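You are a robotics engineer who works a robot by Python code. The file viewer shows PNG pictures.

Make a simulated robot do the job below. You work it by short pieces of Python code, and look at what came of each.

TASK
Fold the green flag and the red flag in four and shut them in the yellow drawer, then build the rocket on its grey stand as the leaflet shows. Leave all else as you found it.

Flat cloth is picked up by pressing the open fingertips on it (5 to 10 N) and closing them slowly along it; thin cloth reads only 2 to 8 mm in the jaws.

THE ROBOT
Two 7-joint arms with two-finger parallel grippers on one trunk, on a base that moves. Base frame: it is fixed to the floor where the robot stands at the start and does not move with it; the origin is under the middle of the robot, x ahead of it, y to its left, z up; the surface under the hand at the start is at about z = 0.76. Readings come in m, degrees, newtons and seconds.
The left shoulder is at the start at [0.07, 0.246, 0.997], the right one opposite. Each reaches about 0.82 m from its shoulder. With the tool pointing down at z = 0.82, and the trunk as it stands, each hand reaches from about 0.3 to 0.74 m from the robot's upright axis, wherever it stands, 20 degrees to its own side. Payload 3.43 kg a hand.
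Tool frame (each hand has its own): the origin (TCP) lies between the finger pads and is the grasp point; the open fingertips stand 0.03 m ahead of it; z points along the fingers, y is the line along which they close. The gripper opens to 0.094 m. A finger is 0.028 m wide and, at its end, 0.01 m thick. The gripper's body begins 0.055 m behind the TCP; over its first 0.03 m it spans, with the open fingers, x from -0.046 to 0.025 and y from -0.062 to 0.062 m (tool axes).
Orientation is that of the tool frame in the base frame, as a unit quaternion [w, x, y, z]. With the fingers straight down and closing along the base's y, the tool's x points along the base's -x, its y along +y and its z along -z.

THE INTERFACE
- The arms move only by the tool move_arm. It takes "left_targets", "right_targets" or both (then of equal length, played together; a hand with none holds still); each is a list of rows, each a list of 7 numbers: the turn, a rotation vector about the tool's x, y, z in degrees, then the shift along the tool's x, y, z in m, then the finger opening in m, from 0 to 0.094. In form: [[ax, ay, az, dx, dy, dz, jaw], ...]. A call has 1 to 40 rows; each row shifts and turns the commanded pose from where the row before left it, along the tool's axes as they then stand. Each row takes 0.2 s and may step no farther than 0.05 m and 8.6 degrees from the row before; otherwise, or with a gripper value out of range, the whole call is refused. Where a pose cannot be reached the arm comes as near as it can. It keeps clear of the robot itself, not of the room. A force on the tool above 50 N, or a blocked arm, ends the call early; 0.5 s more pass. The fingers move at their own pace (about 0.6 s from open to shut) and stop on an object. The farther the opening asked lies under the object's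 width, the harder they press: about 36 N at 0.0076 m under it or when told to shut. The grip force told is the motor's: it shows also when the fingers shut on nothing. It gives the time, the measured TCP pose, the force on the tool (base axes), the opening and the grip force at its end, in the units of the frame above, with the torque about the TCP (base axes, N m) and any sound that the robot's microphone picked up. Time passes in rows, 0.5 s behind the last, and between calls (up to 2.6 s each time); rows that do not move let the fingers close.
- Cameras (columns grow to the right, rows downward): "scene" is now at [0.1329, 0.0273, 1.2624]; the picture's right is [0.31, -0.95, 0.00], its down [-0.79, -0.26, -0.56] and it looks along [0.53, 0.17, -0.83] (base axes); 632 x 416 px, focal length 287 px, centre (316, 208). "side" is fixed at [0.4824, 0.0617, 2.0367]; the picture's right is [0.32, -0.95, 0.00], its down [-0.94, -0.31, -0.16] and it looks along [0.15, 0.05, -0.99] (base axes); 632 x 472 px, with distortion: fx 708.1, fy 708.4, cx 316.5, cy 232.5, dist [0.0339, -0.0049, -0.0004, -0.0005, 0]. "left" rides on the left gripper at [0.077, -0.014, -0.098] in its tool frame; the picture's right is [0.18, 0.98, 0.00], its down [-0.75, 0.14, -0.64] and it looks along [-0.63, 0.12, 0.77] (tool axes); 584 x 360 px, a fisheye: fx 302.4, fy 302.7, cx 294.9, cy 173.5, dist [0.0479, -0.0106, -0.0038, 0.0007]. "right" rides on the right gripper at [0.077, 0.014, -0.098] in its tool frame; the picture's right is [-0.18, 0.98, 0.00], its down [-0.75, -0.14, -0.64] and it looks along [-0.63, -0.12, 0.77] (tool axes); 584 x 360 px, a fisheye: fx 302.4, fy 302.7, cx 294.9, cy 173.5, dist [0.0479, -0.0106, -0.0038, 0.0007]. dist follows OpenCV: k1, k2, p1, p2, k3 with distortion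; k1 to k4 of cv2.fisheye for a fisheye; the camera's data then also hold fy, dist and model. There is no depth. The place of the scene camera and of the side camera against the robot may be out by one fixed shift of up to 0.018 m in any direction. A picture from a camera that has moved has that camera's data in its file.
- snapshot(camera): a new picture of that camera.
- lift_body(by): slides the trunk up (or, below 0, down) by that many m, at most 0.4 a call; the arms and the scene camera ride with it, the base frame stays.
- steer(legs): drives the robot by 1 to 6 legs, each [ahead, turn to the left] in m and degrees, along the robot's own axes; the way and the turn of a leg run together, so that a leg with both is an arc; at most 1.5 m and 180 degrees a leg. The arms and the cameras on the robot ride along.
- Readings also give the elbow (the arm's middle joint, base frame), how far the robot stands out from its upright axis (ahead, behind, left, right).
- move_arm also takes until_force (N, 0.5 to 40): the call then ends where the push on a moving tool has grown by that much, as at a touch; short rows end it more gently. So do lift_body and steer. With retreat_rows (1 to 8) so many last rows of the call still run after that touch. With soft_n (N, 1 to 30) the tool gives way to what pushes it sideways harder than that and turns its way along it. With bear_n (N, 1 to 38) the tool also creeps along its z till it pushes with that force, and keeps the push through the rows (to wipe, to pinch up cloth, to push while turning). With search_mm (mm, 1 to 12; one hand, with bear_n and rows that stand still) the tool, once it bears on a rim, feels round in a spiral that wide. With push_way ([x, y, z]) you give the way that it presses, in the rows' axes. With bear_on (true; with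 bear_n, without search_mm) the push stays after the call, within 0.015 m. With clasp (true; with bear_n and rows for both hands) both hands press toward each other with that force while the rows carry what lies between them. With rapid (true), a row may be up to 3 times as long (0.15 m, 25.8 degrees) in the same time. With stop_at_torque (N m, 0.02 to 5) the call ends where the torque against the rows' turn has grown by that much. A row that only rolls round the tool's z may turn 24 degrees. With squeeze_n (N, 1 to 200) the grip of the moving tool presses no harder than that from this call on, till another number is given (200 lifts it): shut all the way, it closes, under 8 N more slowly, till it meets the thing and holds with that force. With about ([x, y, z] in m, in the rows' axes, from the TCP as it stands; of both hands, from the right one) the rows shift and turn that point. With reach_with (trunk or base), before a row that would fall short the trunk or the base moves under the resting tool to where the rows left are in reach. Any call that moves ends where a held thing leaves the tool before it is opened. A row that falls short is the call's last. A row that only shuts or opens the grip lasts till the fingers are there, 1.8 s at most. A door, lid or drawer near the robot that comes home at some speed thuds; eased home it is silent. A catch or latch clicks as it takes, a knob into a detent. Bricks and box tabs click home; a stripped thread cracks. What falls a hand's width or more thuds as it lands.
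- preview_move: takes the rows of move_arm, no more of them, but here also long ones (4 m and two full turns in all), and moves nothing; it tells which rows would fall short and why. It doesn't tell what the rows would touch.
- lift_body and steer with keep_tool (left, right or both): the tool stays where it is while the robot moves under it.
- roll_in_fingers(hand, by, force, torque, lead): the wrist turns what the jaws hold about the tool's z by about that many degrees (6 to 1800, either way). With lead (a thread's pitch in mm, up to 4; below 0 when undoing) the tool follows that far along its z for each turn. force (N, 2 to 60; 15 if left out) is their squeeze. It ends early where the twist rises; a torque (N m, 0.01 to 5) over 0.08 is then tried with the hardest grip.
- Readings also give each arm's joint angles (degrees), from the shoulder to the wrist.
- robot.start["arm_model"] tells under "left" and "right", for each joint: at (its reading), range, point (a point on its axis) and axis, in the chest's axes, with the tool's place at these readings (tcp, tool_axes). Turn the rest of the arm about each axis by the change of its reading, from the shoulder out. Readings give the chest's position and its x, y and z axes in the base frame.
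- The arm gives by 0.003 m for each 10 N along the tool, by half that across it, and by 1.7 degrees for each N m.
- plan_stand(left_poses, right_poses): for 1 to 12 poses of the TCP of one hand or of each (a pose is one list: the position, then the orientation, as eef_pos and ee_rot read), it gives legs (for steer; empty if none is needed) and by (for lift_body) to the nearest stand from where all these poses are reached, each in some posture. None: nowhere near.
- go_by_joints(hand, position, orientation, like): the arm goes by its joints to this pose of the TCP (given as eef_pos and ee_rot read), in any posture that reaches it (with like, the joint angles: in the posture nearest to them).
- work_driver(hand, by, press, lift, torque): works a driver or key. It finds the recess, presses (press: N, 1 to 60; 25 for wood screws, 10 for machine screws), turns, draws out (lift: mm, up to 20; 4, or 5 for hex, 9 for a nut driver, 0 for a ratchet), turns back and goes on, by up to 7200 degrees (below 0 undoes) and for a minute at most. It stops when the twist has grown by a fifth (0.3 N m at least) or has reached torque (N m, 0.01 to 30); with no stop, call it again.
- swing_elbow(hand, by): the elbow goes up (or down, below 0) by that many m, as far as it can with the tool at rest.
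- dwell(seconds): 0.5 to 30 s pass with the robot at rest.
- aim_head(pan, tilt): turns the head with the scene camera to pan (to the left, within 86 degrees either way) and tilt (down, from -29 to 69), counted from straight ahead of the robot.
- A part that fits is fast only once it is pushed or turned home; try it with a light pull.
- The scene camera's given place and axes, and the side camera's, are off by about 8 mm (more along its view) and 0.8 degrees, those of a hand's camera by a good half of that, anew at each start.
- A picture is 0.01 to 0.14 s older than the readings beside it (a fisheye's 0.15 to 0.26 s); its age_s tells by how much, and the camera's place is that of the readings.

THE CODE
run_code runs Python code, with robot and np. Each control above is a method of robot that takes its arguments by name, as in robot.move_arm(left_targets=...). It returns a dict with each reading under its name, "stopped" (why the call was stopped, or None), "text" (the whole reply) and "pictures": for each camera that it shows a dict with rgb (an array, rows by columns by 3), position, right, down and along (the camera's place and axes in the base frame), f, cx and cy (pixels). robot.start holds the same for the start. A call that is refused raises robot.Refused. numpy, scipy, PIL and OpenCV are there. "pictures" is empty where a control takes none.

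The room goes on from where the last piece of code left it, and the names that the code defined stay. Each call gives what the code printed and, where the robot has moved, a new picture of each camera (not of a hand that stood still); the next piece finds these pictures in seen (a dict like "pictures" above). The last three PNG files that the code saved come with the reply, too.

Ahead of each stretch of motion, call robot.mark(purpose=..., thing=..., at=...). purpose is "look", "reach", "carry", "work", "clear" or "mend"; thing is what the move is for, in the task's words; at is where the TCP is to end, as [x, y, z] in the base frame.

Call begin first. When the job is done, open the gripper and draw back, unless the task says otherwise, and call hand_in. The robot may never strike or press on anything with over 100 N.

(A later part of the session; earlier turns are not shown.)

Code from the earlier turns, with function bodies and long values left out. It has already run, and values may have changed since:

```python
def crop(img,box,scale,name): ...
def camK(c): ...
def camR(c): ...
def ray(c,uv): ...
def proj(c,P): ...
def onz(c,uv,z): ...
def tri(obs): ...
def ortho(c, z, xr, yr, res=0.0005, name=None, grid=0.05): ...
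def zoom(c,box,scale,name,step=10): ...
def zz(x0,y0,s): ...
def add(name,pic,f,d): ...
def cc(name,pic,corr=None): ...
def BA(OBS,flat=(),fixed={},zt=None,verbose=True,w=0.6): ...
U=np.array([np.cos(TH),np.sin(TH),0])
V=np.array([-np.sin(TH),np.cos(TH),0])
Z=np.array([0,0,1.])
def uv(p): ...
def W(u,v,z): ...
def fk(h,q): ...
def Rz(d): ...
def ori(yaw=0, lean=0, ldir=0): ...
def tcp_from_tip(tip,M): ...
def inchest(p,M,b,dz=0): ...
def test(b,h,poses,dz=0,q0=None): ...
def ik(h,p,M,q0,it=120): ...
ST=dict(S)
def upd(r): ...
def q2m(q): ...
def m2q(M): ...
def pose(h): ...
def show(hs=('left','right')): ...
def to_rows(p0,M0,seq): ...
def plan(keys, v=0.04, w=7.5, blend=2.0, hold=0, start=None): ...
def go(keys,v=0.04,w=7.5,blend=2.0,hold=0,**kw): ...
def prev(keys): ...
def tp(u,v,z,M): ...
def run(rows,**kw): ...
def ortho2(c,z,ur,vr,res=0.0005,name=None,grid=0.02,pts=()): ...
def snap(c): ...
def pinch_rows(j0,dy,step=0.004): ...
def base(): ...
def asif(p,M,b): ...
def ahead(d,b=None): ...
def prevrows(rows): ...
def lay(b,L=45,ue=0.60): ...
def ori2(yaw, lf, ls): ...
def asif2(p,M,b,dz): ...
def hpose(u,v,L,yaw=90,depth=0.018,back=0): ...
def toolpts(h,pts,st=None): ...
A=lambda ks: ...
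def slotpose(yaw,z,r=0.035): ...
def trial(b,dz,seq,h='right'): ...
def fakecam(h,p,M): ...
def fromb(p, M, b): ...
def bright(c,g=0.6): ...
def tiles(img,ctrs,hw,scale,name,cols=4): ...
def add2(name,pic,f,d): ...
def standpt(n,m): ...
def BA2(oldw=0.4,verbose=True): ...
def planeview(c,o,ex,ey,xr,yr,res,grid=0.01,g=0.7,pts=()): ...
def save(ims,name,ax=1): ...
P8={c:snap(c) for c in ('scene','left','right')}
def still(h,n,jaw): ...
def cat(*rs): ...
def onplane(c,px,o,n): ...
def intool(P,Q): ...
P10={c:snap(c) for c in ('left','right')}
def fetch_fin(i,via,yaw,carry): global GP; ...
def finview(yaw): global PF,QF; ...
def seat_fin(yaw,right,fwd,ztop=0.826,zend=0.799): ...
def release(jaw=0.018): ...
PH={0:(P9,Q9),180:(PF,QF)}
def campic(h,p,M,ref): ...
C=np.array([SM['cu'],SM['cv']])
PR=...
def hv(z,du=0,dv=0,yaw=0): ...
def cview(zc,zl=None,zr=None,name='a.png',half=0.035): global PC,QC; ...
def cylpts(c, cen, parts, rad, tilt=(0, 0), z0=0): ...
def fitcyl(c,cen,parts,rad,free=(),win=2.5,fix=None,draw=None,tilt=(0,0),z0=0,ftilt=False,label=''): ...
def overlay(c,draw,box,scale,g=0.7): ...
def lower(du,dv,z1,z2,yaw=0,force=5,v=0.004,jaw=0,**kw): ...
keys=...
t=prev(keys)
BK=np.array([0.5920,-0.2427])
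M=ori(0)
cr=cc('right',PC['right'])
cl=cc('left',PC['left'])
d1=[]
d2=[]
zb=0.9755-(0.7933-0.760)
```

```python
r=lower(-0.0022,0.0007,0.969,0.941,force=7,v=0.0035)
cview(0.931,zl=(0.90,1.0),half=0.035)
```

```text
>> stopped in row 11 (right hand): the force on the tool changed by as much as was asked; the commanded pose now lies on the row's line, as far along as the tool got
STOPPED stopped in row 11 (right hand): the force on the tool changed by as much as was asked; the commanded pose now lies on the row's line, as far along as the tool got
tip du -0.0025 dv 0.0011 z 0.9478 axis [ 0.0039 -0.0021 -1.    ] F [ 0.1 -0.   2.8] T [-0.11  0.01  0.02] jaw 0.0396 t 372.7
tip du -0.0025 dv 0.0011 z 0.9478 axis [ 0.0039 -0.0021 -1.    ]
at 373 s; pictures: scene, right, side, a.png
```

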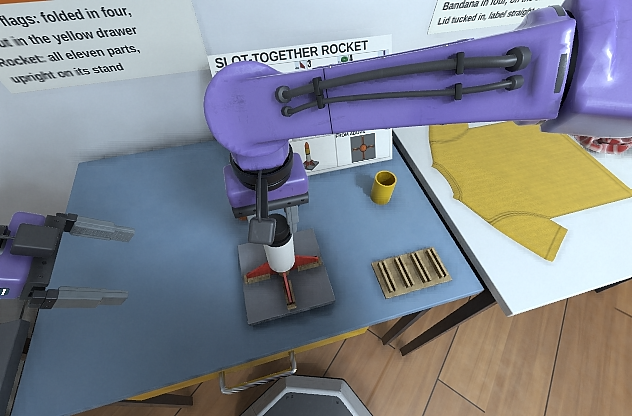

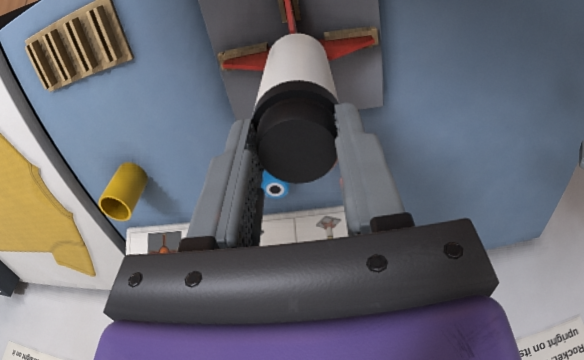

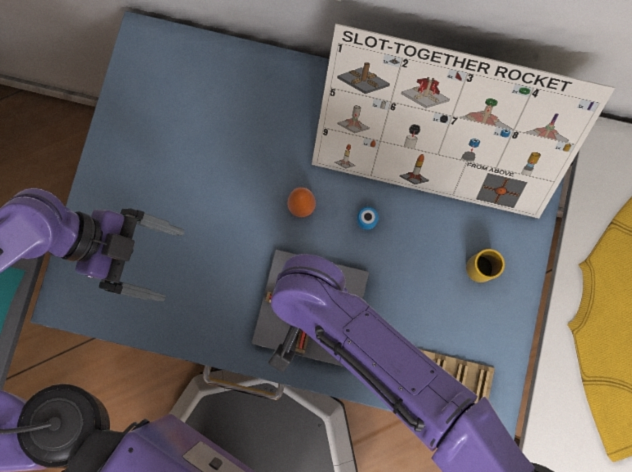

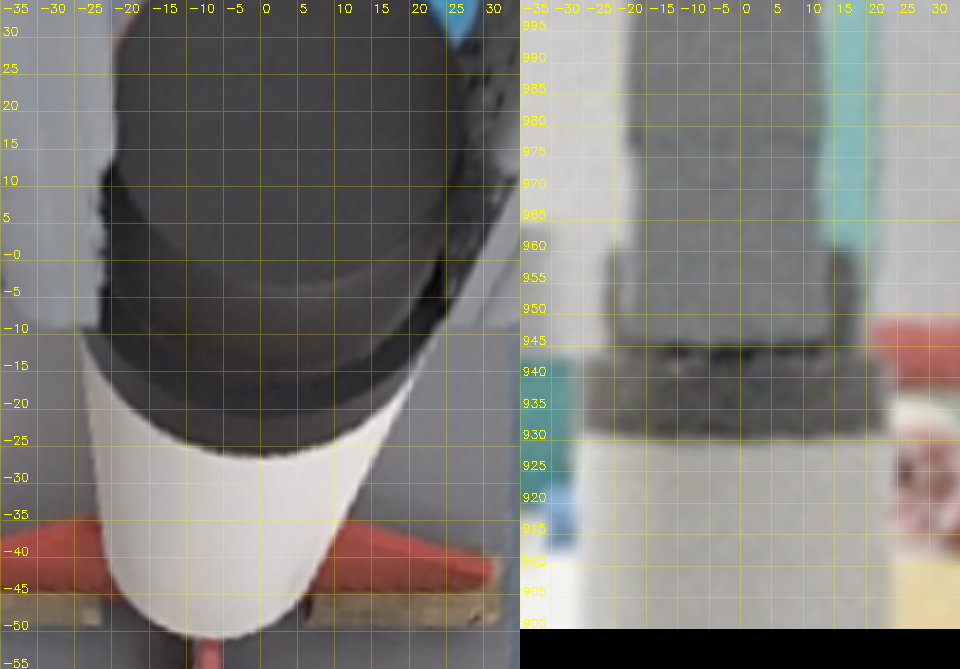

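```python
BL=np.array([0.7425,-0.0165]); M=ori(0)
keys={'right':[(*hv(0.98,-0.0025,0.0011),0.056),(*tp(0.625,0.025,0.985,M),0.054),(*tp(0.735,-0.015,0.87,M),0.052),(*tp(*BL,0.83,M),0.052),(*tp(*BL,0.803,M),0.052)]}
t=prev({'right':keys['right']+[tp(*BL,0.77,M),tp(0.72,-0.01,0.88,M),hv(1.0)]}); print(t)
if 'every row' in t:
    robot.mark(purpose='clear',thing='black coupler',at=list(keys['right'][0][0])); release(0.056)
    robot.mark(purpose='reach',thing='blue part',at=list(tp(*BL,0.77,M)[0]))
    r=go(keys,v=[0.02,0.035,0.045,0.03,0.015],w=8,blend=1.5,hold=1); show(['right'])
    PE={c:snap(c) for c in ('left','right','scene')}; QE=pose('right'); cr=cc('right',PE['right']); cl=cc('left',PE['left']); d1=[]
    save([planeview(cr,W(*BL,0.7875),-V,U,(-0.03,0.03),(-0.04,0.03),0.0001,grid=0.005,g=0.7),planeview(cl,W(C[0],C[1],0),U,Z,(-0.05,0.05),(0.82,0.98),0.00021,g=0.5)],'a.png')
```

```text
every row is in reach
  >> left_mean force: [1.3, -1.82, 0.41] | right_mean force: [0.38, 0.09, 1.2]
right uvz [ 0.7415 -0.0171  0.8331] tip [ 0.7414 -0.0169  0.8031] z [-0.0038  0.0062 -1.    ] y [0.0027 1.     0.0061] F [-0.2  0.2  0.6] T [-0.03 -0.01  0.02] jaw 0.0534 0.0 q [98.3, -12.6, 58.7, 45.4, -34.1, -87.2, 57.0] elb [ 0.4519 -0.1662  1.105 ]
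t 376.4 stopped None base [0.17, 0.1147, -15.6] chest z 1.08
at 376 s; pictures: scene, right, side, a.png
```

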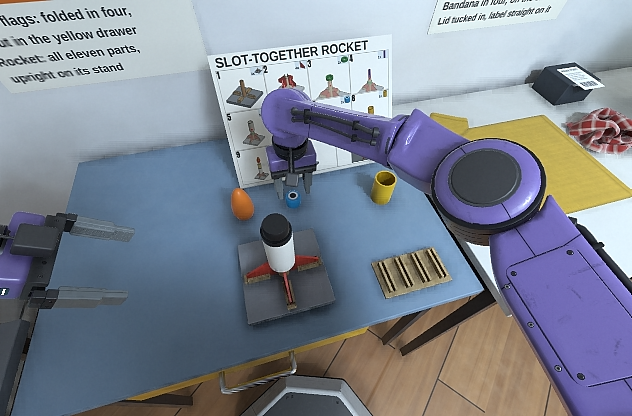

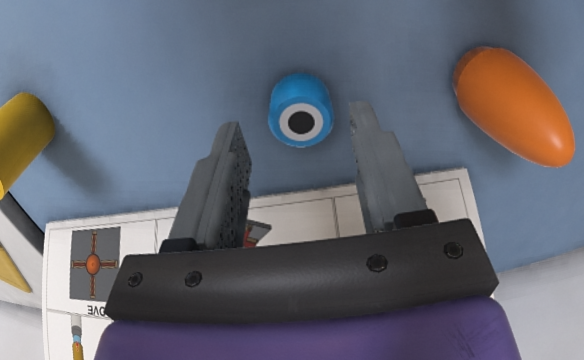

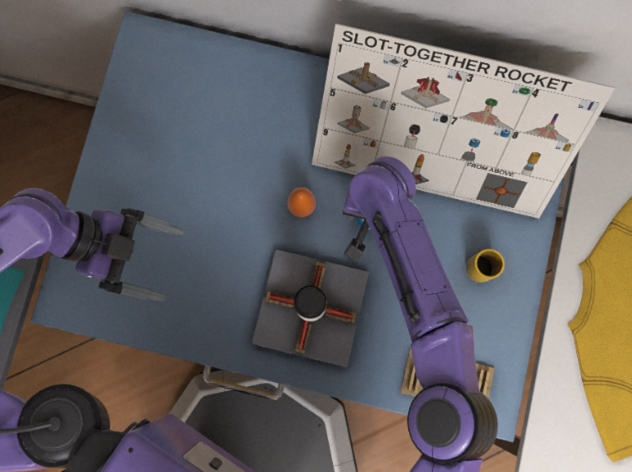

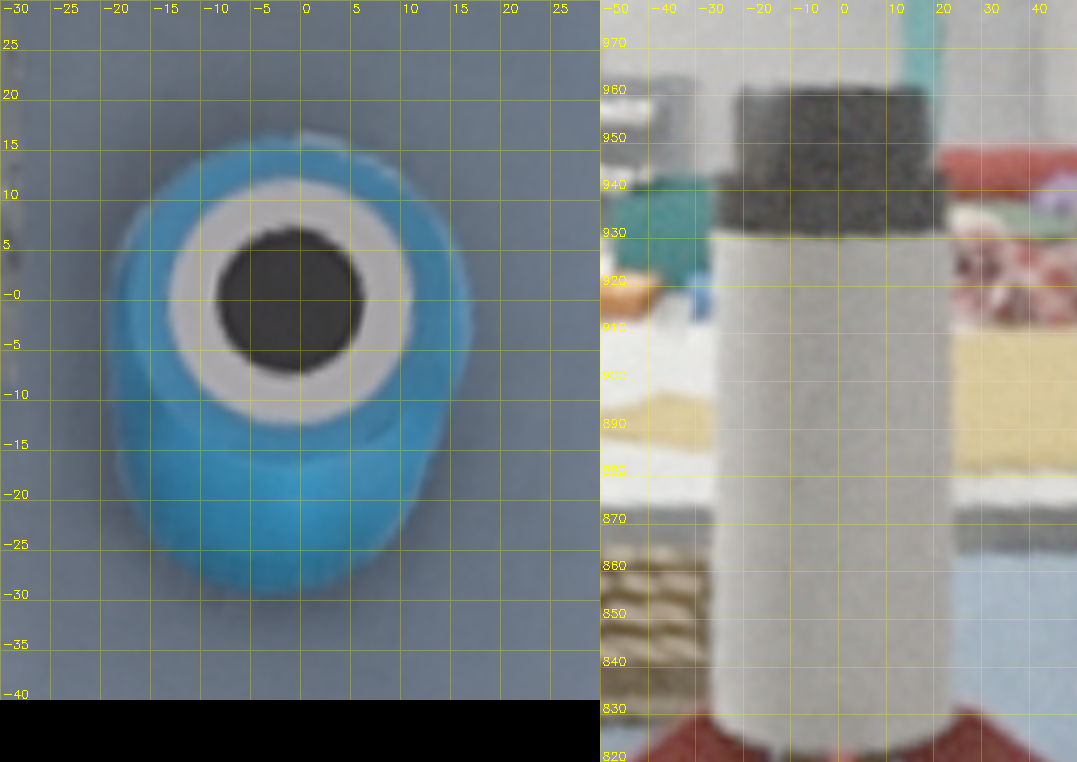

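```python
BL=np.array([0.7426,-0.0156]); M=ori(0)
r=go({'right':[(*tp(*BL,0.768,M),0.05)]},v=0.012,blend=1.2,hold=1); show(['right'])
r=run(still('right',1,0.0),squeeze_n=20); show(['right']); GP=pose('right')
if 0.03<ST['right_opening']<0.04:
    robot.mark(purpose='carry',thing='blue part',at=list(hv(0.97)[0]))
    r=go({'right':[(*tp(0.735,-0.014,0.86,M),0),(*tp(0.655,0.015,0.99,M),0),(*hv(0.998,0.004,-0.001),0),(*hv(0.978,-0.0025,0.001),0)]},v=[0.03,0.045,0.03,0.012],blend=1.5,hold=1); show(['right'])
    cview(0.962,zl=(0.92,1.01),zr=0.978+0.0195,half=0.035)
```

```text
right uvz [ 0.7432 -0.0157  0.7983] tip [ 0.7432 -0.0159  0.7683] z [-0.0002 -0.006  -1.    ] y [ 0.0027  1.     -0.006 ] F [0.5 0.5 0.6] T [-0.06  0.08  0.  ] jaw 0.0504 0.1 q [93.5, -14.5, 58.0, 41.5, -37.6, -85.2, 55.7] elb [ 0.4525 -0.1572  1.08  ]
t 377.9 stopped None base [0.17, 0.1147, -15.6] chest z 1.0792
  >> left_mean force: [1.39, -1.75, 0.35] | right_mean force: [0.36, 0.48, 0.67]
right uvz [ 0.7429 -0.0153  0.798 ] tip [ 0.743  -0.0153  0.768 ] z [ 0.002  -0.0001 -1.    ] y [ 0.0027  1.     -0.0001] F [ 0.6 -0.   0.2] T [-0.02  0.09  0.  ] jaw 0.0357 17.7 q [93.6, -14.3, 58.0, 41.9, -37.6, -84.8, 55.6] elb [ 0.4525 -0.1582  1.081 ]
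t 379.4 stopped None base [0.17, 0.1147, -15.6] chest z 1.0791
right uvz [0.563  0.0458 1.0084] tip [0.563  0.0458 0.9784] z [ 0.002  -0.0001 -1.    ] y [ 0.0027  1.     -0.0001] F [ 0.7  0.  -0.2] T [0.01 0.09 0.01] jaw 0.0357 17.6 q [131.1, 4.3, 71.8, 95.8, -22.7, -89.7, 86.1] elb [ 0.3762 -0.2257  1.264 ]
t 382.5 stopped None base [0.17, 0.1147, -15.6] chest z 1.0801
tip du -0.0020 dv 0.0011 z 0.9784 axis [ 0.002  -0.0001 -1.    ]
at 382 s; pictures: scene, right, side, a.png
```

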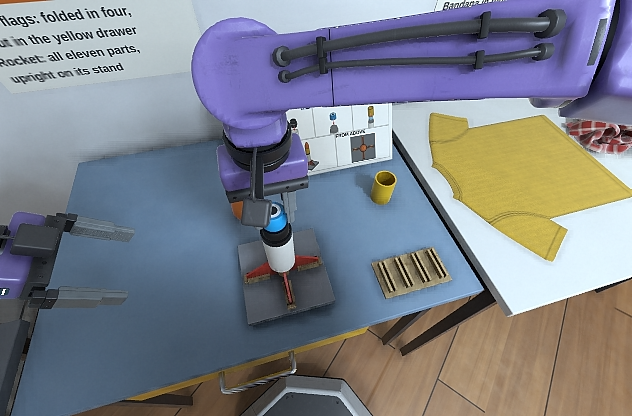

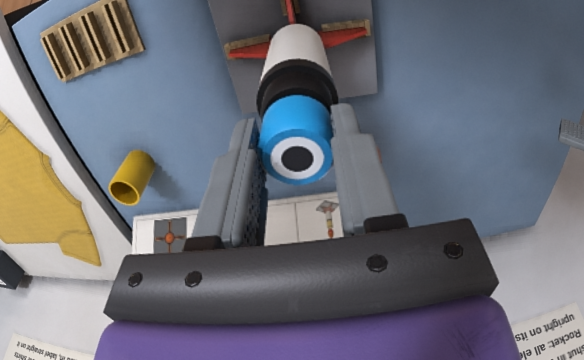

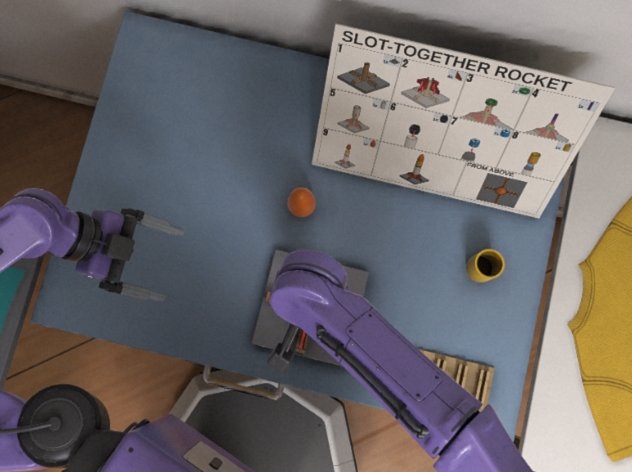

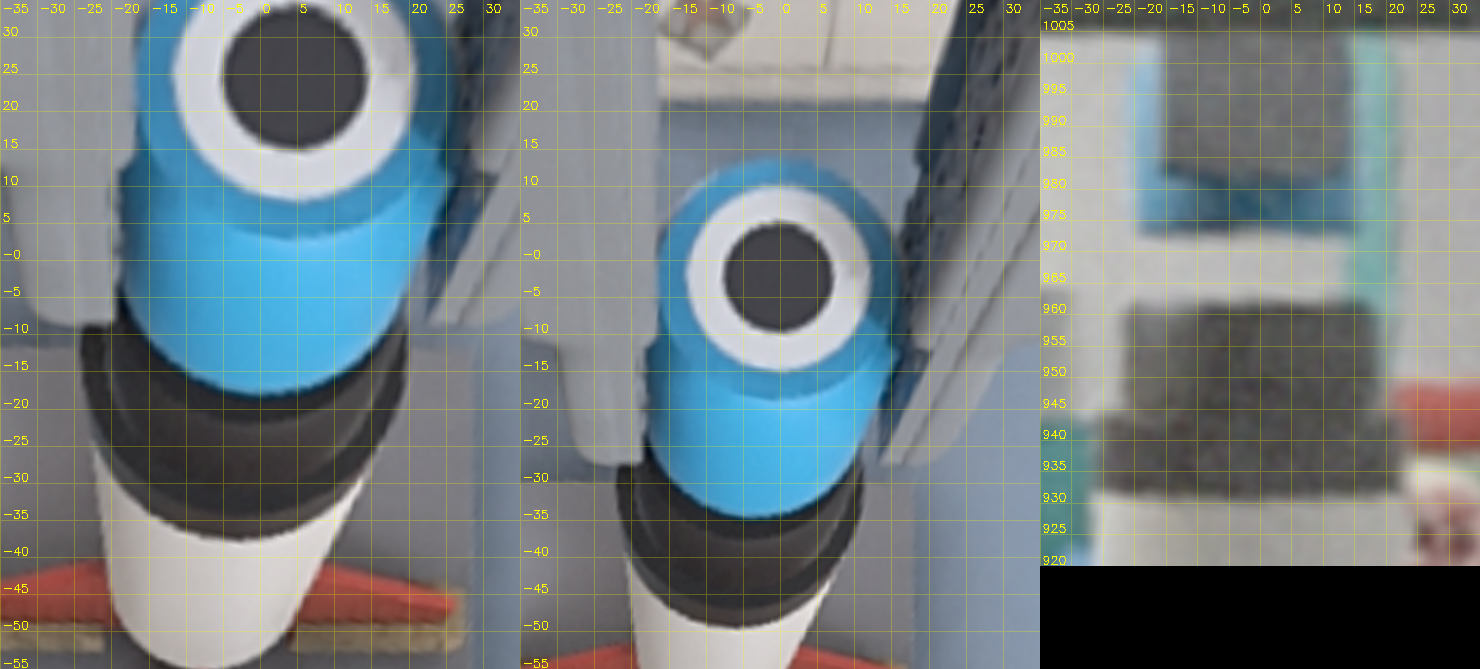

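```python
r=lower(-0.0014,0.0011,0.974,0.964,force=4,v=0.003)
cview(0.962,zl=(0.92,1.01),zr=0.970+0.0195,half=0.035)
print(prev({'right':[hv(1.01),tp(0.69,-0.2,0.9,ori(0)),tp(0.7022,-0.2316,0.808,ori(0)),tp(0.69,-0.2,0.9,ori(0)),hv(1.06),hv(0.99)]}))
```

```text
>> stopped in row 5 (right hand): the force on the tool changed by as much as was asked; the commanded pose now lies on the row's line, as far along as the tool got
STOPPED stopped in row 5 (right hand): the force on the tool changed by as much as was asked; the commanded pose now lies on the row's line, as far along as the tool got
tip du -0.0018 dv 0.0014 z 0.9706 axis [-0.0001 -0.002  -1.    ] F [ 0.4 -0.3  0.6] T [0.03 0.07 0.03] jaw 0.0357 t 384.1
tip du -0.0018 dv 0.0014 z 0.9706 axis [-0.0001 -0.002  -1.    ]
every row is in reach
at 384 s; pictures: scene, right, side, a.png
```

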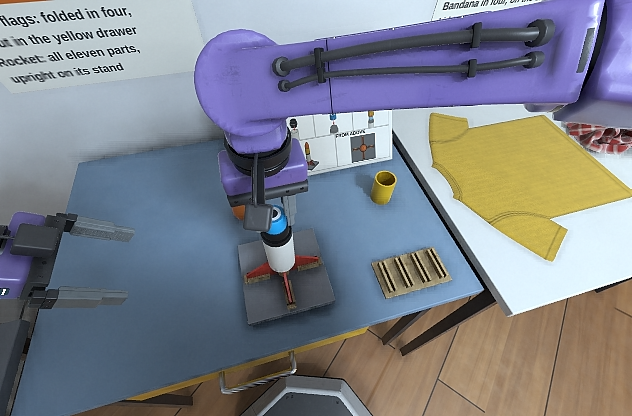

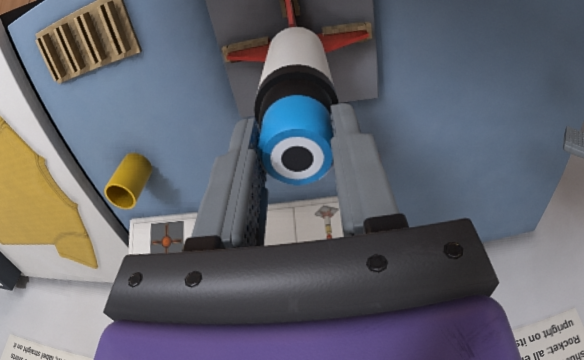

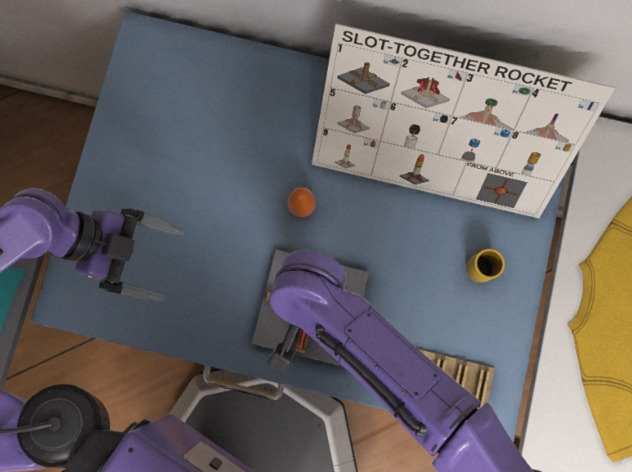

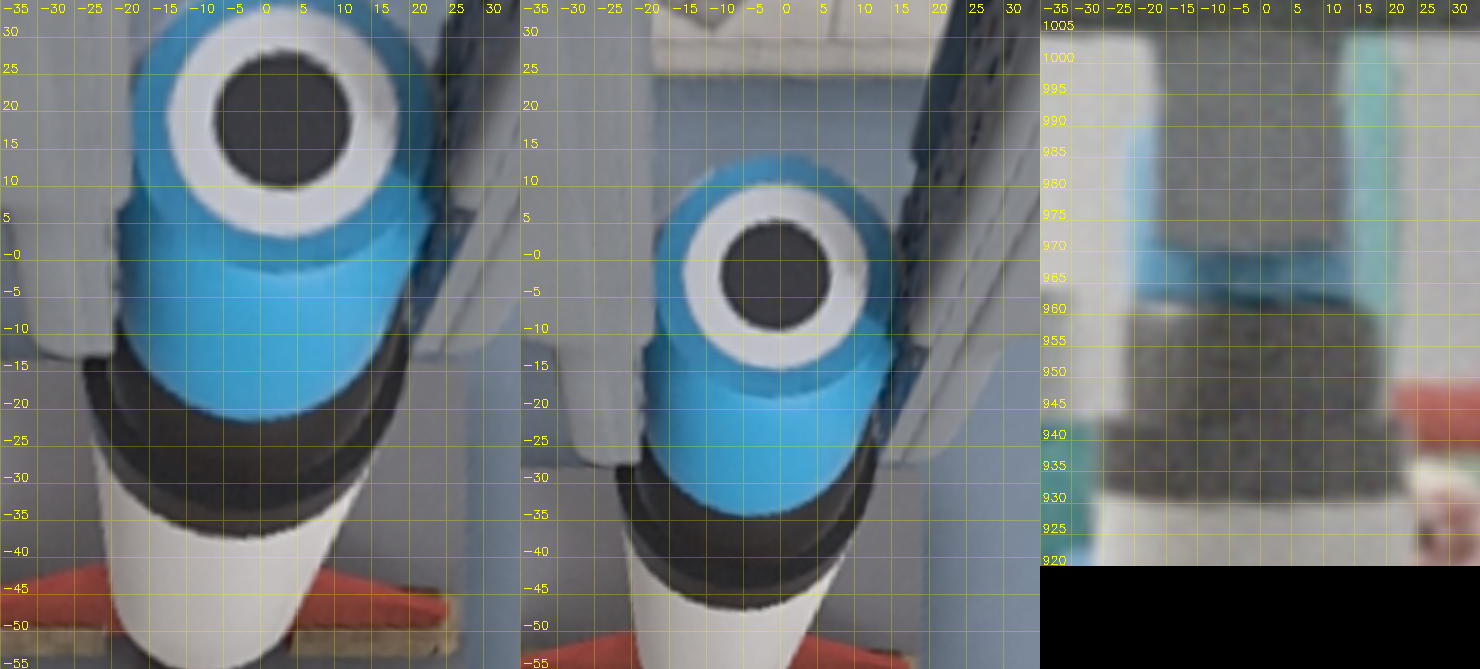

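```python
YL=np.array([0.7027,-0.2314]); M=ori(0)
keys={'right':[(*hv(1.008,-0.0018,0.0014),0.052),(*tp(0.60,-0.03,1.012,M),0.06),(*tp(0.695,-0.22,0.90,M),0.068),(*tp(*YL,0.87,M),0.068),(*tp(*YL,0.844,M),0.068)]}
t=prev(keys); print(t)
if 'every row' in t:
    robot.mark(purpose='clear',thing='blue part',at=list(keys['right'][0][0])); release(0.052)
    robot.mark(purpose='reach',thing='yellow tube',at=list(tp(*YL,0.808,M)[0]))
    r=go(keys,v=[0.02,0.035,0.045,0.03,0.015],w=8,blend=1.5,hold=1); show(['right'])
    PY={c:snap(c) for c in ('left','right','scene')}; QY=pose('right'); cr=cc('right',PY['right']); cl=cc('left',PY['left']); d1=[]
    xy=fitcyl(cr,YL,[('rim',0.829,'o',-100,100),('rim',0.829,'i',-180,180),('sil',0.775,0.82,'o',1),('sil',0.775,0.82,'o',-1),('rim',0.760,'o',120,240)],dict(o=0.025,i=0.0216),free=('o','i'),draw=d1,label='yellow',win=2.8)
    save([overlay(cr,d1,(230,20,370,190),5),planeview(cl,W(C[0],C[1],0),U,Z,(-0.05,0.05),(0.88,1.01),0.00016,g=0.5)],'a.png')
```

```text
every row is in reach
  >> left_mean force: [1.72, -1.91, 0.46] | right_mean force: [0.03, -0.04, 0.62]
right uvz [ 0.7016 -0.2322  0.8738] tip [ 0.7014 -0.2321  0.8438] z [-0.0079  0.0023 -1.    ] y [0.0007 1.     0.0023] F [0.4 0.6 0.4] T [-0.09  0.07  0.01] jaw 0.0687 0.0 q [105.5, 21.7, 61.4, 69.5, -41.3, -89.4, 47.6] elb [ 0.3898 -0.326   1.142 ]
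t 387.9 stopped None base [0.17, 0.1147, -15.6] chest z 1.0809
yellow u 0.7037 v -0.2315 (rel C 138.69 -276.28 mm) {'o': np.float64(24.82), 'i': np.float64(21.5)}  rms 0.19
at 388 s; pictures: scene, right, side, a.png
```

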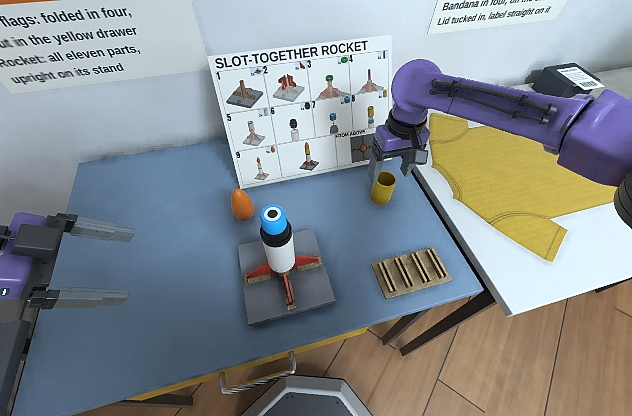

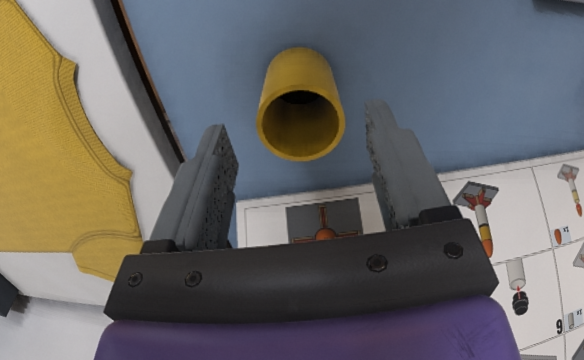

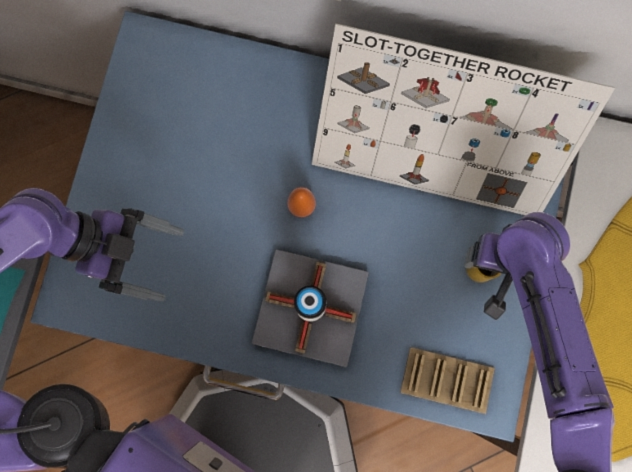

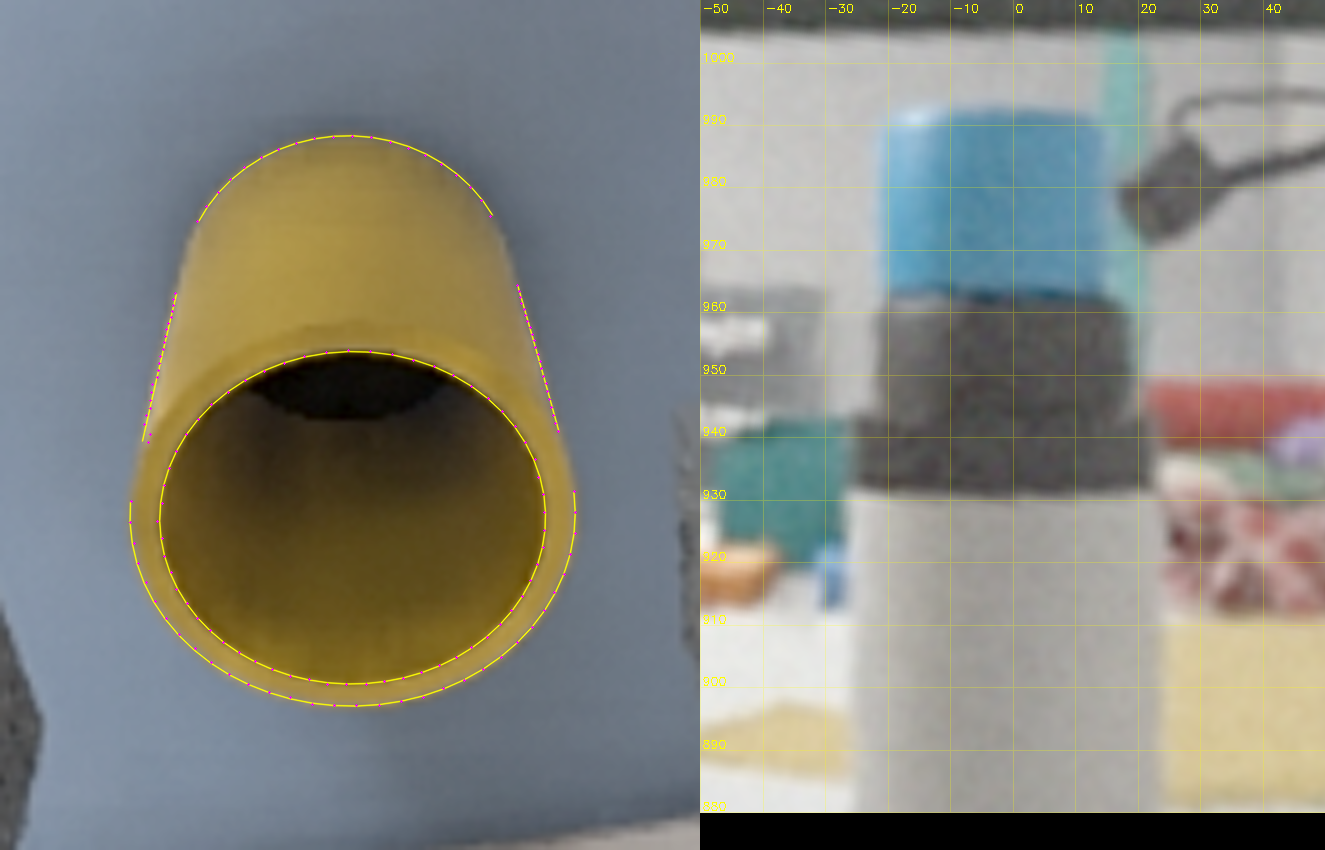

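```python
YL=np.array([0.7040,-0.2313]); M=ori(0)
r=go({'right':[(*tp(*YL,0.808,M),0.064)]},v=0.012,blend=1.2,hold=1); show(['right'])
r=run(still('right',1,0.0),squeeze_n=22); show(['right']); GP=pose('right')
if 0.046<ST['right_opening']<0.053:
    robot.mark(purpose='carry',thing='yellow tube',at=list(hv(0.992)[0]))
    r=go({'right':[(*tp(0.70,-0.225,0.89,M),0),(*tp(0.61,-0.05,1.06,M),0),(*hv(1.066,0.0,-0.004),0),(*hv(1.047,-0.003,0.001),0)]},v=[0.03,0.045,0.03,0.012],blend=1.5,hold=1); show(['right'])
    cview(0.990,zl=(0.92,1.01),zr=1.047+0.021,half=0.035)
```

```text
right uvz [ 0.7041 -0.231   0.8377] tip [ 0.7041 -0.231   0.8077] z [ 0.  0. -1.] y [-0.0013  1.      0.    ] F [0.3 0.2 0.3] T [-0.03  0.05  0.02] jaw 0.0657 0.0 q [101.4, 21.1, 61.4, 68.4, -45.5, -85.4, 46.5] elb [ 0.395  -0.3234  1.122 ]
t 389.3 stopped None base [0.17, 0.1146, -15.6] chest z 1.0804
  >> left_mean force: [1.3, -1.92, 0.45] | right_mean force: [0.03, -0.01, 0.39]
right uvz [ 0.7041 -0.2309  0.8375] tip [ 0.7041 -0.2309  0.8075] z [ 0.  0. -1.] y [-0.0013  1.      0.    ] F [-0.1 -0.1  0.5] T [-0.01  0.    0.01] jaw 0.0477 19.1 q [101.4, 21.0, 61.4, 68.4, -45.5, -85.4, 46.5] elb [ 0.396  -0.3235  1.122 ]
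t 390.4 stopped None base [0.17, 0.1147, -15.6] chest z 1.0804
right uvz [0.5616 0.0463 1.0761] tip [0.5616 0.0463 1.0461] z [-0.0001 -0.002  -1.    ] y [-0.0013  1.     -0.002 ] F [ 0.   0.2 -0.2] T [-0.03  0.01  0.01] jaw 0.0477 19.3 q [137.4, 4.3, 73.9, 89.8, -11.8, -99.1, 85.8] elb [ 0.3548 -0.2171  1.289 ]
t 394.2 stopped None base [0.17, 0.1147, -15.6] chest z 1.0799
tip du -0.0034 dv 0.0015 z 1.0461 axis [-0.0001 -0.002  -1.    ]
at 394 s; pictures: scene, right, side, a.png
```

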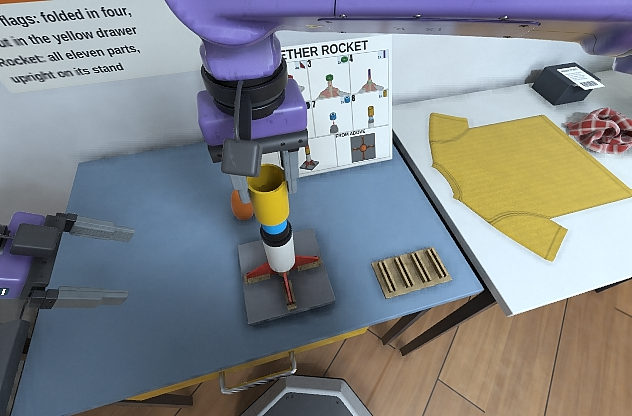

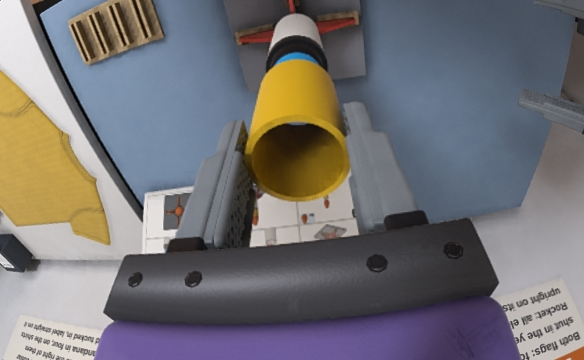

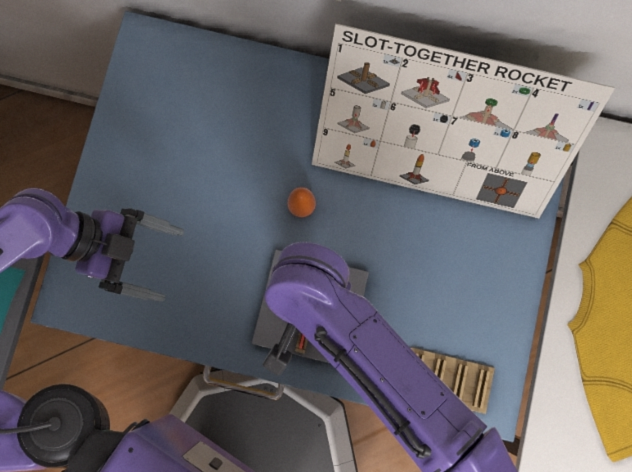

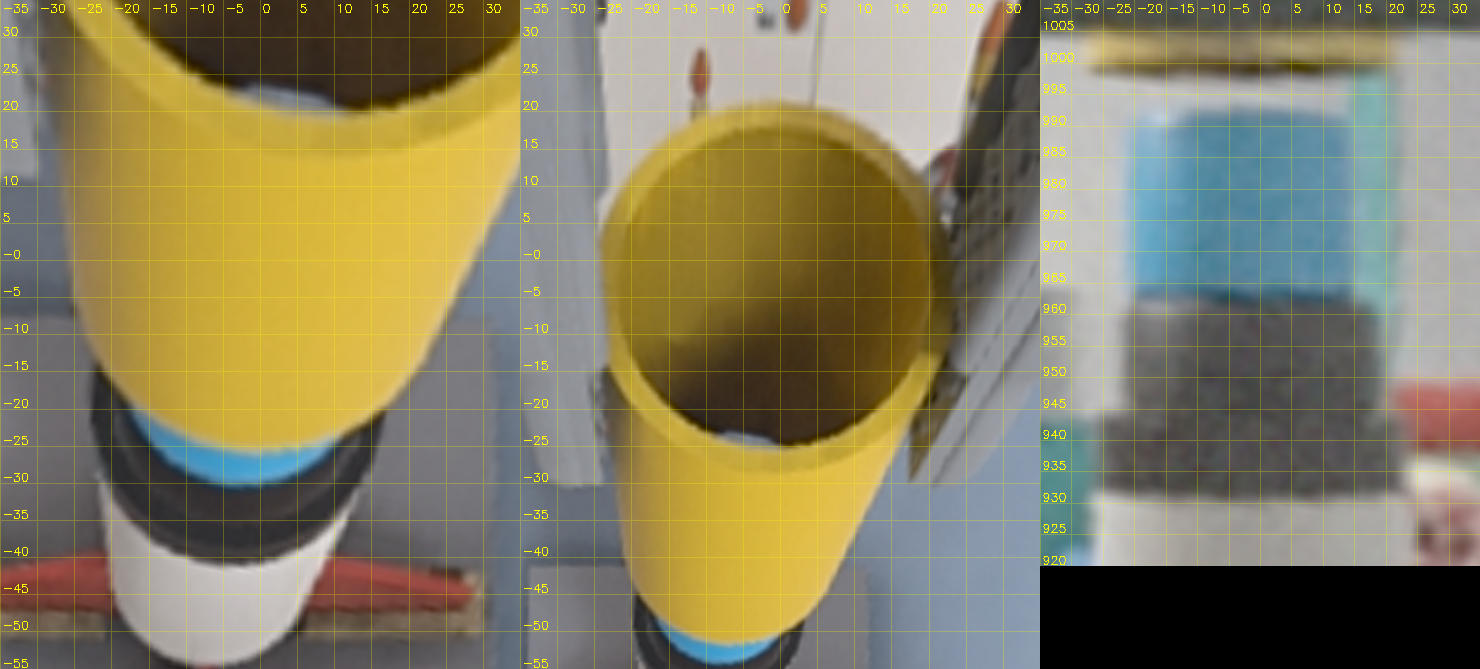

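```python
cr=cc('right',PC['right']); cl=cc('left',PC['left']); d1=[];d2=[]
zb=1.0461-(0.8075-0.760); ztp=zb+0.069
fitcyl(cr,C-[0.003,0],[('rim',ztp,'i',-180,180),('rim',zb,'o',120,240),('sil',zb+0.005,zb+0.045,'o',1),('sil',zb+0.005,zb+0.045,'o',-1)],dict(o=0.0249,i=0.0215),draw=d1,label='yellow R (bottom)',ftilt=True,z0=zb,win=3)
fitcyl(cr,C-[0.003,0],[('rim',0.9625,'o',135,225)],dict(o=0.0182),draw=d1,label='blue R',win=2.5)
fitcyl(cr,C-[0.0015,0],[('rim',0.931,'o',125,235),('sil',0.85,0.92,'o',1),('sil',0.85,0.92,'o',-1)],dict(o=0.025),draw=d1,label='white/flange R',win=2.5)
save([overlay(cr,d1,(235,0,360,210),4)],'a.png')
```

```text
yellow R (bottom) u 0.5614 v 0.0454 (rel C -3.59 0.68 mm) {} ('tilt', array([0.25, 0.1 ])) rms 0.47
blue R u 0.5614 v 0.0452 (rel C -3.59 0.47 mm) {}  rms 0.12
white/flange R u 0.5635 v 0.0441 (rel C -1.57 -0.67 mm) {}  rms 0.32
at 394 s; pictures: a.png
```

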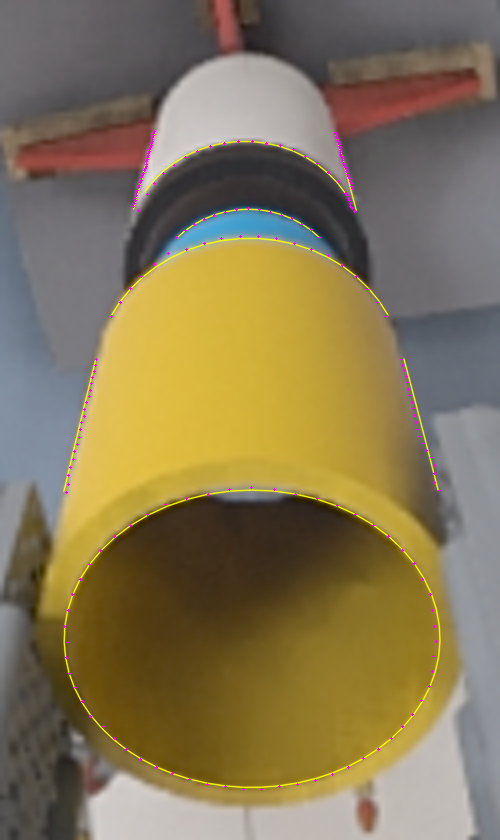

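```python
r=go({'right':[(*hv(1.036,-0.0028,0.0011),0),(*hv(1.02,-0.0018,0.0006),0),(*hv(0.985,-0.0018,0.0006),0)]},v=0.004,blend=0.6,until_force=6)
show(['right'])
cview(0.944,zl=(0.90,1.01),half=0.035)
```

```text
>> stopped in row 16 (right hand): the force on the tool changed by as much as was asked; the commanded pose now lies on the row's line, as far along as the tool got
STOPPED stopped in row 16 (right hand): the force on the tool changed by as much as was asked; the commanded pose now lies on the row's line, as far along as the tool got
right uvz [0.5636 0.0453 1.0224] tip [0.5636 0.0452 0.9924] z [-0.0001 -0.002  -1.    ] y [-0.0013  1.     -0.002 ] F [0.1 0.4 1.4] T [-0.04  0.    0.01] jaw 0.0477 19.5 q [133.7, 4.0, 71.0, 94.6, -19.4, -90.5, 84.3] elb [ 0.3685 -0.2211  1.274 ]
t 398.0 stopped stopped in row 16 (right hand): the force on the tool changed by as much as was asked; the commanded pose now lies on the row's line, as far along as the tool got base [0.17, 0.1146, -15.6] chest z 1.0804
tip du -0.0014 dv 0.0005 z 0.9924 axis [-0.0001 -0.002  -1.    ]
at 398 s; pictures: scene, right, side, a.png
```

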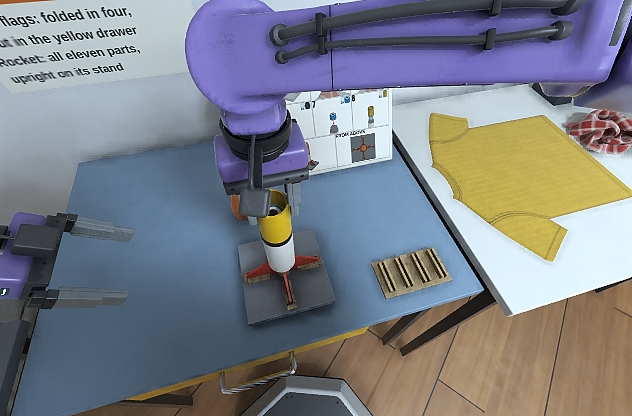

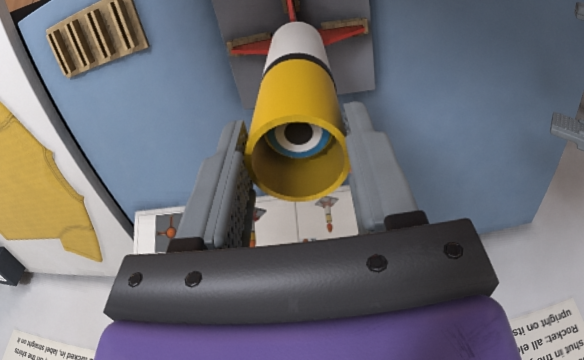

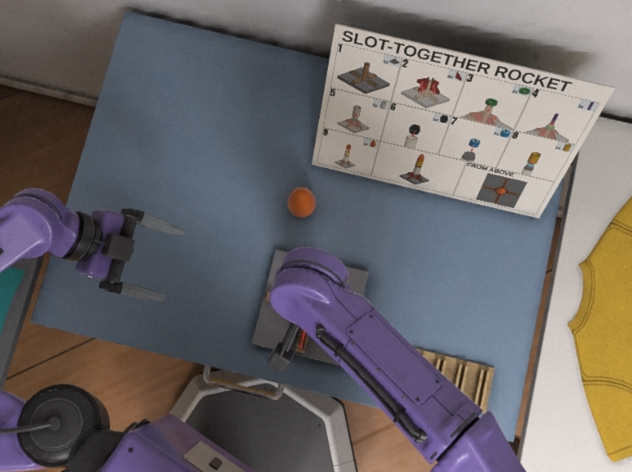

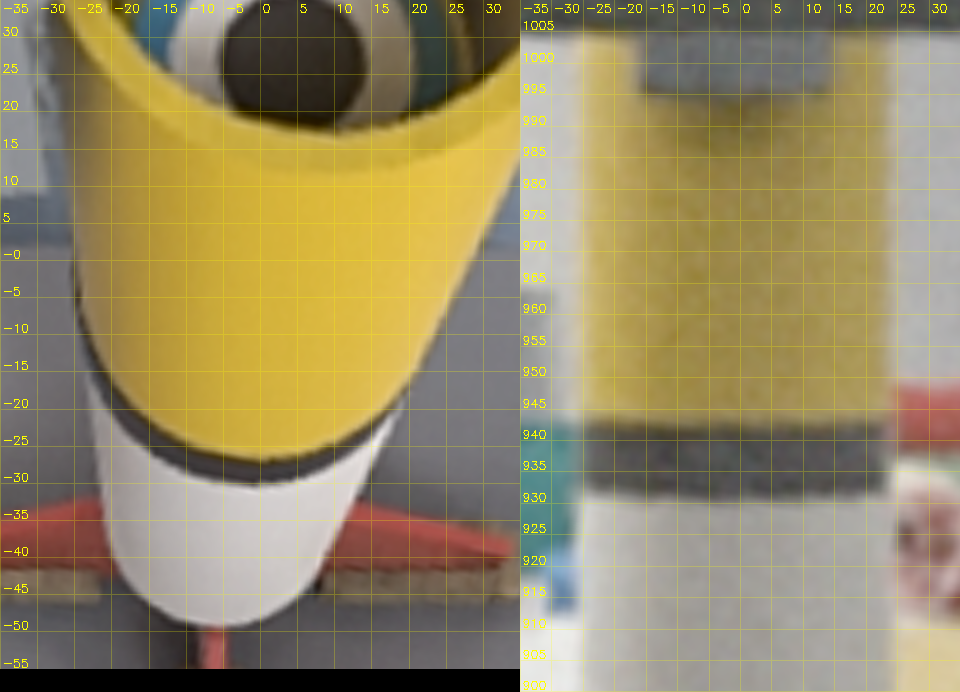

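```python
NS=np.array([0.744,0.11])
ims=[]
for c_ in (cc('left',PC['left']),cc('right',PE['right']),cc('right',PR['right']),cc('scene',PY['scene'])):
    d=W(*NS,0)-np.array(c_['position'])*[1,1,0]; d/=np.linalg.norm(d); ex=np.cross(d,Z); print(uv(ex),uv(c_['position']))
    ims.append(planeview(c_,W(*NS,0),ex,Z,(-0.035,0.035),(0.73,0.89),0.0002,grid=0.01,g=0.7))
save(ims,'a.png')
```

```text
[-0.8503 -0.5263  0.    ] [0.5526 0.4193 0.9629]
[ 0.7949 -0.6067  0.    ] [ 0.6576 -0.0032  0.9332]
[ 0.8589 -0.5121  0.    ] [ 0.568  -0.1853  0.9302]
[ 0.1397 -0.9902  0.    ] [0.3216 0.0504 1.3366]
at 398 s; pictures: a.png
```

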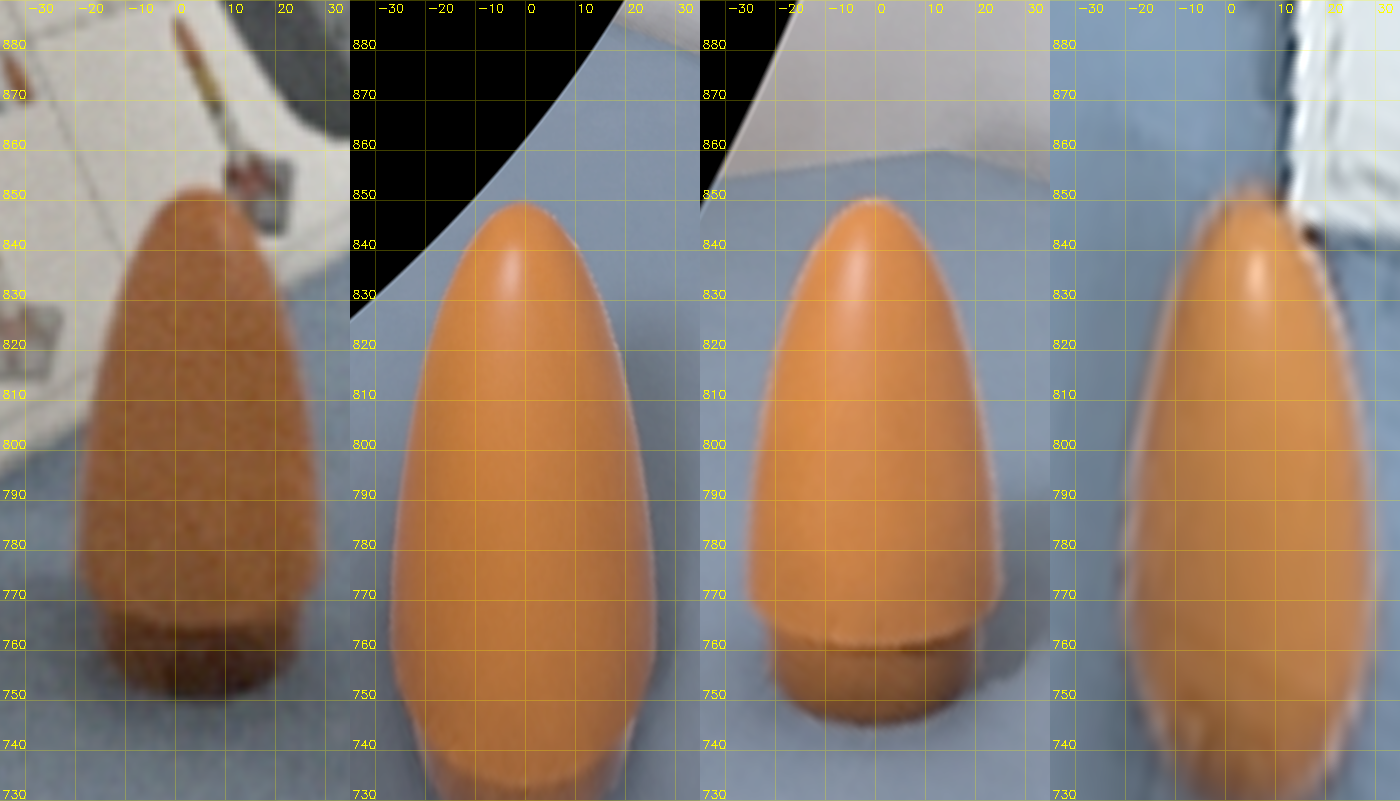

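```python
NS=np.array([0.741,0.1064]); ML=ori(-90); M=ori(0)
keys={'right':[(*hv(1.032,-0.0014,0.0005),0.066),(*tp(0.555,-0.06,1.04,M),0.066),(*tp(0.50,-0.27,0.98,M),0.066),(*tp(0.50,-0.27,0.98,M),0.066)],
      'left':[(*tp(0.585,0.262,0.93,ori(-90,42,-90)),0.09),(*tp(0.64,0.22,0.925,ori(-90,27,-90)),0.085),(*tp(*NS,0.895,ML),0.07),(*tp(*NS,0.845,ML),0.07)]}
t=prev(keys); print(t)
kk={'left':keys['left']+[tp(*NS,0.779,ML),tp(0.73,0.103,0.90,ML),tp(0.66,0.08,1.055,ML),hv(1.055,yaw=-90),hv(1.01,yaw=-90),hv(1.11,yaw=-90)]}
kk['right']=keys['right']+[keys['right'][-1]]*6
t2=prev(kk); print(t2)
```

```text
every row is in reach
every row is in reach
at 398 s; pictures: scene, side
```

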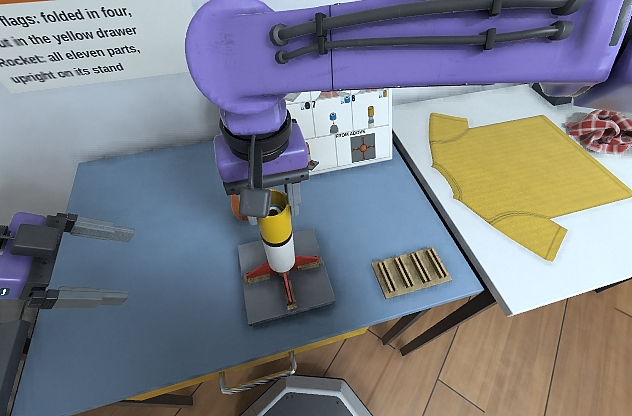

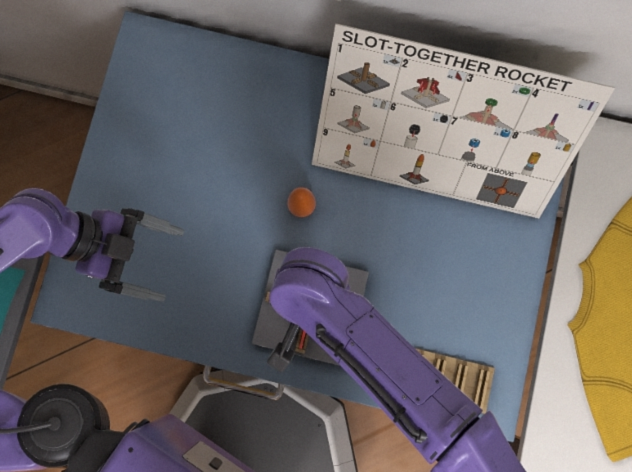

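```python
robot.mark(purpose='clear',thing='yellow tube',at=list(keys['right'][0][0])); release(0.066)
robot.mark(purpose='reach',thing='orange nose',at=list(tp(*NS,0.779,ML)[0]))
r=go(keys,v=[0.016,0.035,0.04,0.015],w=6,blend=1.5,hold=1); show()
PN={c:snap(c) for c in ('left','right','scene')}; QN=pose('left'); cl=cc('left',PN['left'])
def noseparts(zb,z0=0.0,z1=0.05):
    return [('rim',zb+0.017,'b',115,245)]
def nosesil(c,cen,zb,hs):
    # silhouette of the half ellipsoid
    cp=np.array(c['position']); o=W(cen[0],cen[1],zb+0.017); Sx=np.array([0.025,0.025,0.0745]); q=(cp-o)/Sx; D=np.linalg.norm(q); n=q/D
    a=np.cross(n,Z); a/=np.linalg.norm(a); b=np.cross(a,n); th=np.radians(np.linspace(-30,210,60))
    P=n/D+np.sqrt(1-1/D**2)*(np.cos(th)[:,None]*a+np.sin(th)[:,None]*b); P=P[P[:,2]>0]
    return o+P*Sx
d1=[]
xn=fitcyl(cl,NS,[('rim',0.7768,'b',110,250)],dict(b=0.025),draw=d1,label='nose',win=3.5)
d1.append(([proj(cl,nosesil(cl,xn[:2],0.760,None))],np.zeros((0,2))))
save([overlay(cl,d1,(230,20,360,190),5)],'a.png')
```

```text
>> left_mean force: [1.77, -1.83, 0.28] | right_mean force: [-0.18, 0.34, 0.61]
left uvz [0.7411 0.1063 0.8754] tip [0.741  0.1063 0.8454] z [-0.0028  0.0001 -1.    ] y [ 1.      0.0003 -0.0028] F [ 0.2 -0.2  1.3] T [-0.01  0.02  0.01] jaw 0.0693 0.1 q [75.3, 45.0, 106.2, 96.8, -59.0, -119.4, 20.1] elb [0.5971 0.4076 1.031 ]
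right uvz [ 0.4985 -0.2697  1.0092] tip [ 0.4986 -0.2695  0.9792] z [ 0.0042  0.0058 -1.    ] y [0.0066 1.     0.0059] F [ 0.3  0.7 -0.1] T [-0.08  0.05  0.  ] jaw 0.0657 0.0 q [138.3, 59.8, 56.7, 117.9, -31.2, -107.3, 65.8] elb [ 0.1971 -0.4209  1.194 ]
t 402.3 stopped None base [0.17, 0.1146, -15.6] chest z 1.0802
nose u 0.7410 v 0.1092 (rel C 175.98 64.43 mm) {}  rms 0.18
at 402 s; pictures: scene, right, left, side, a.png
```

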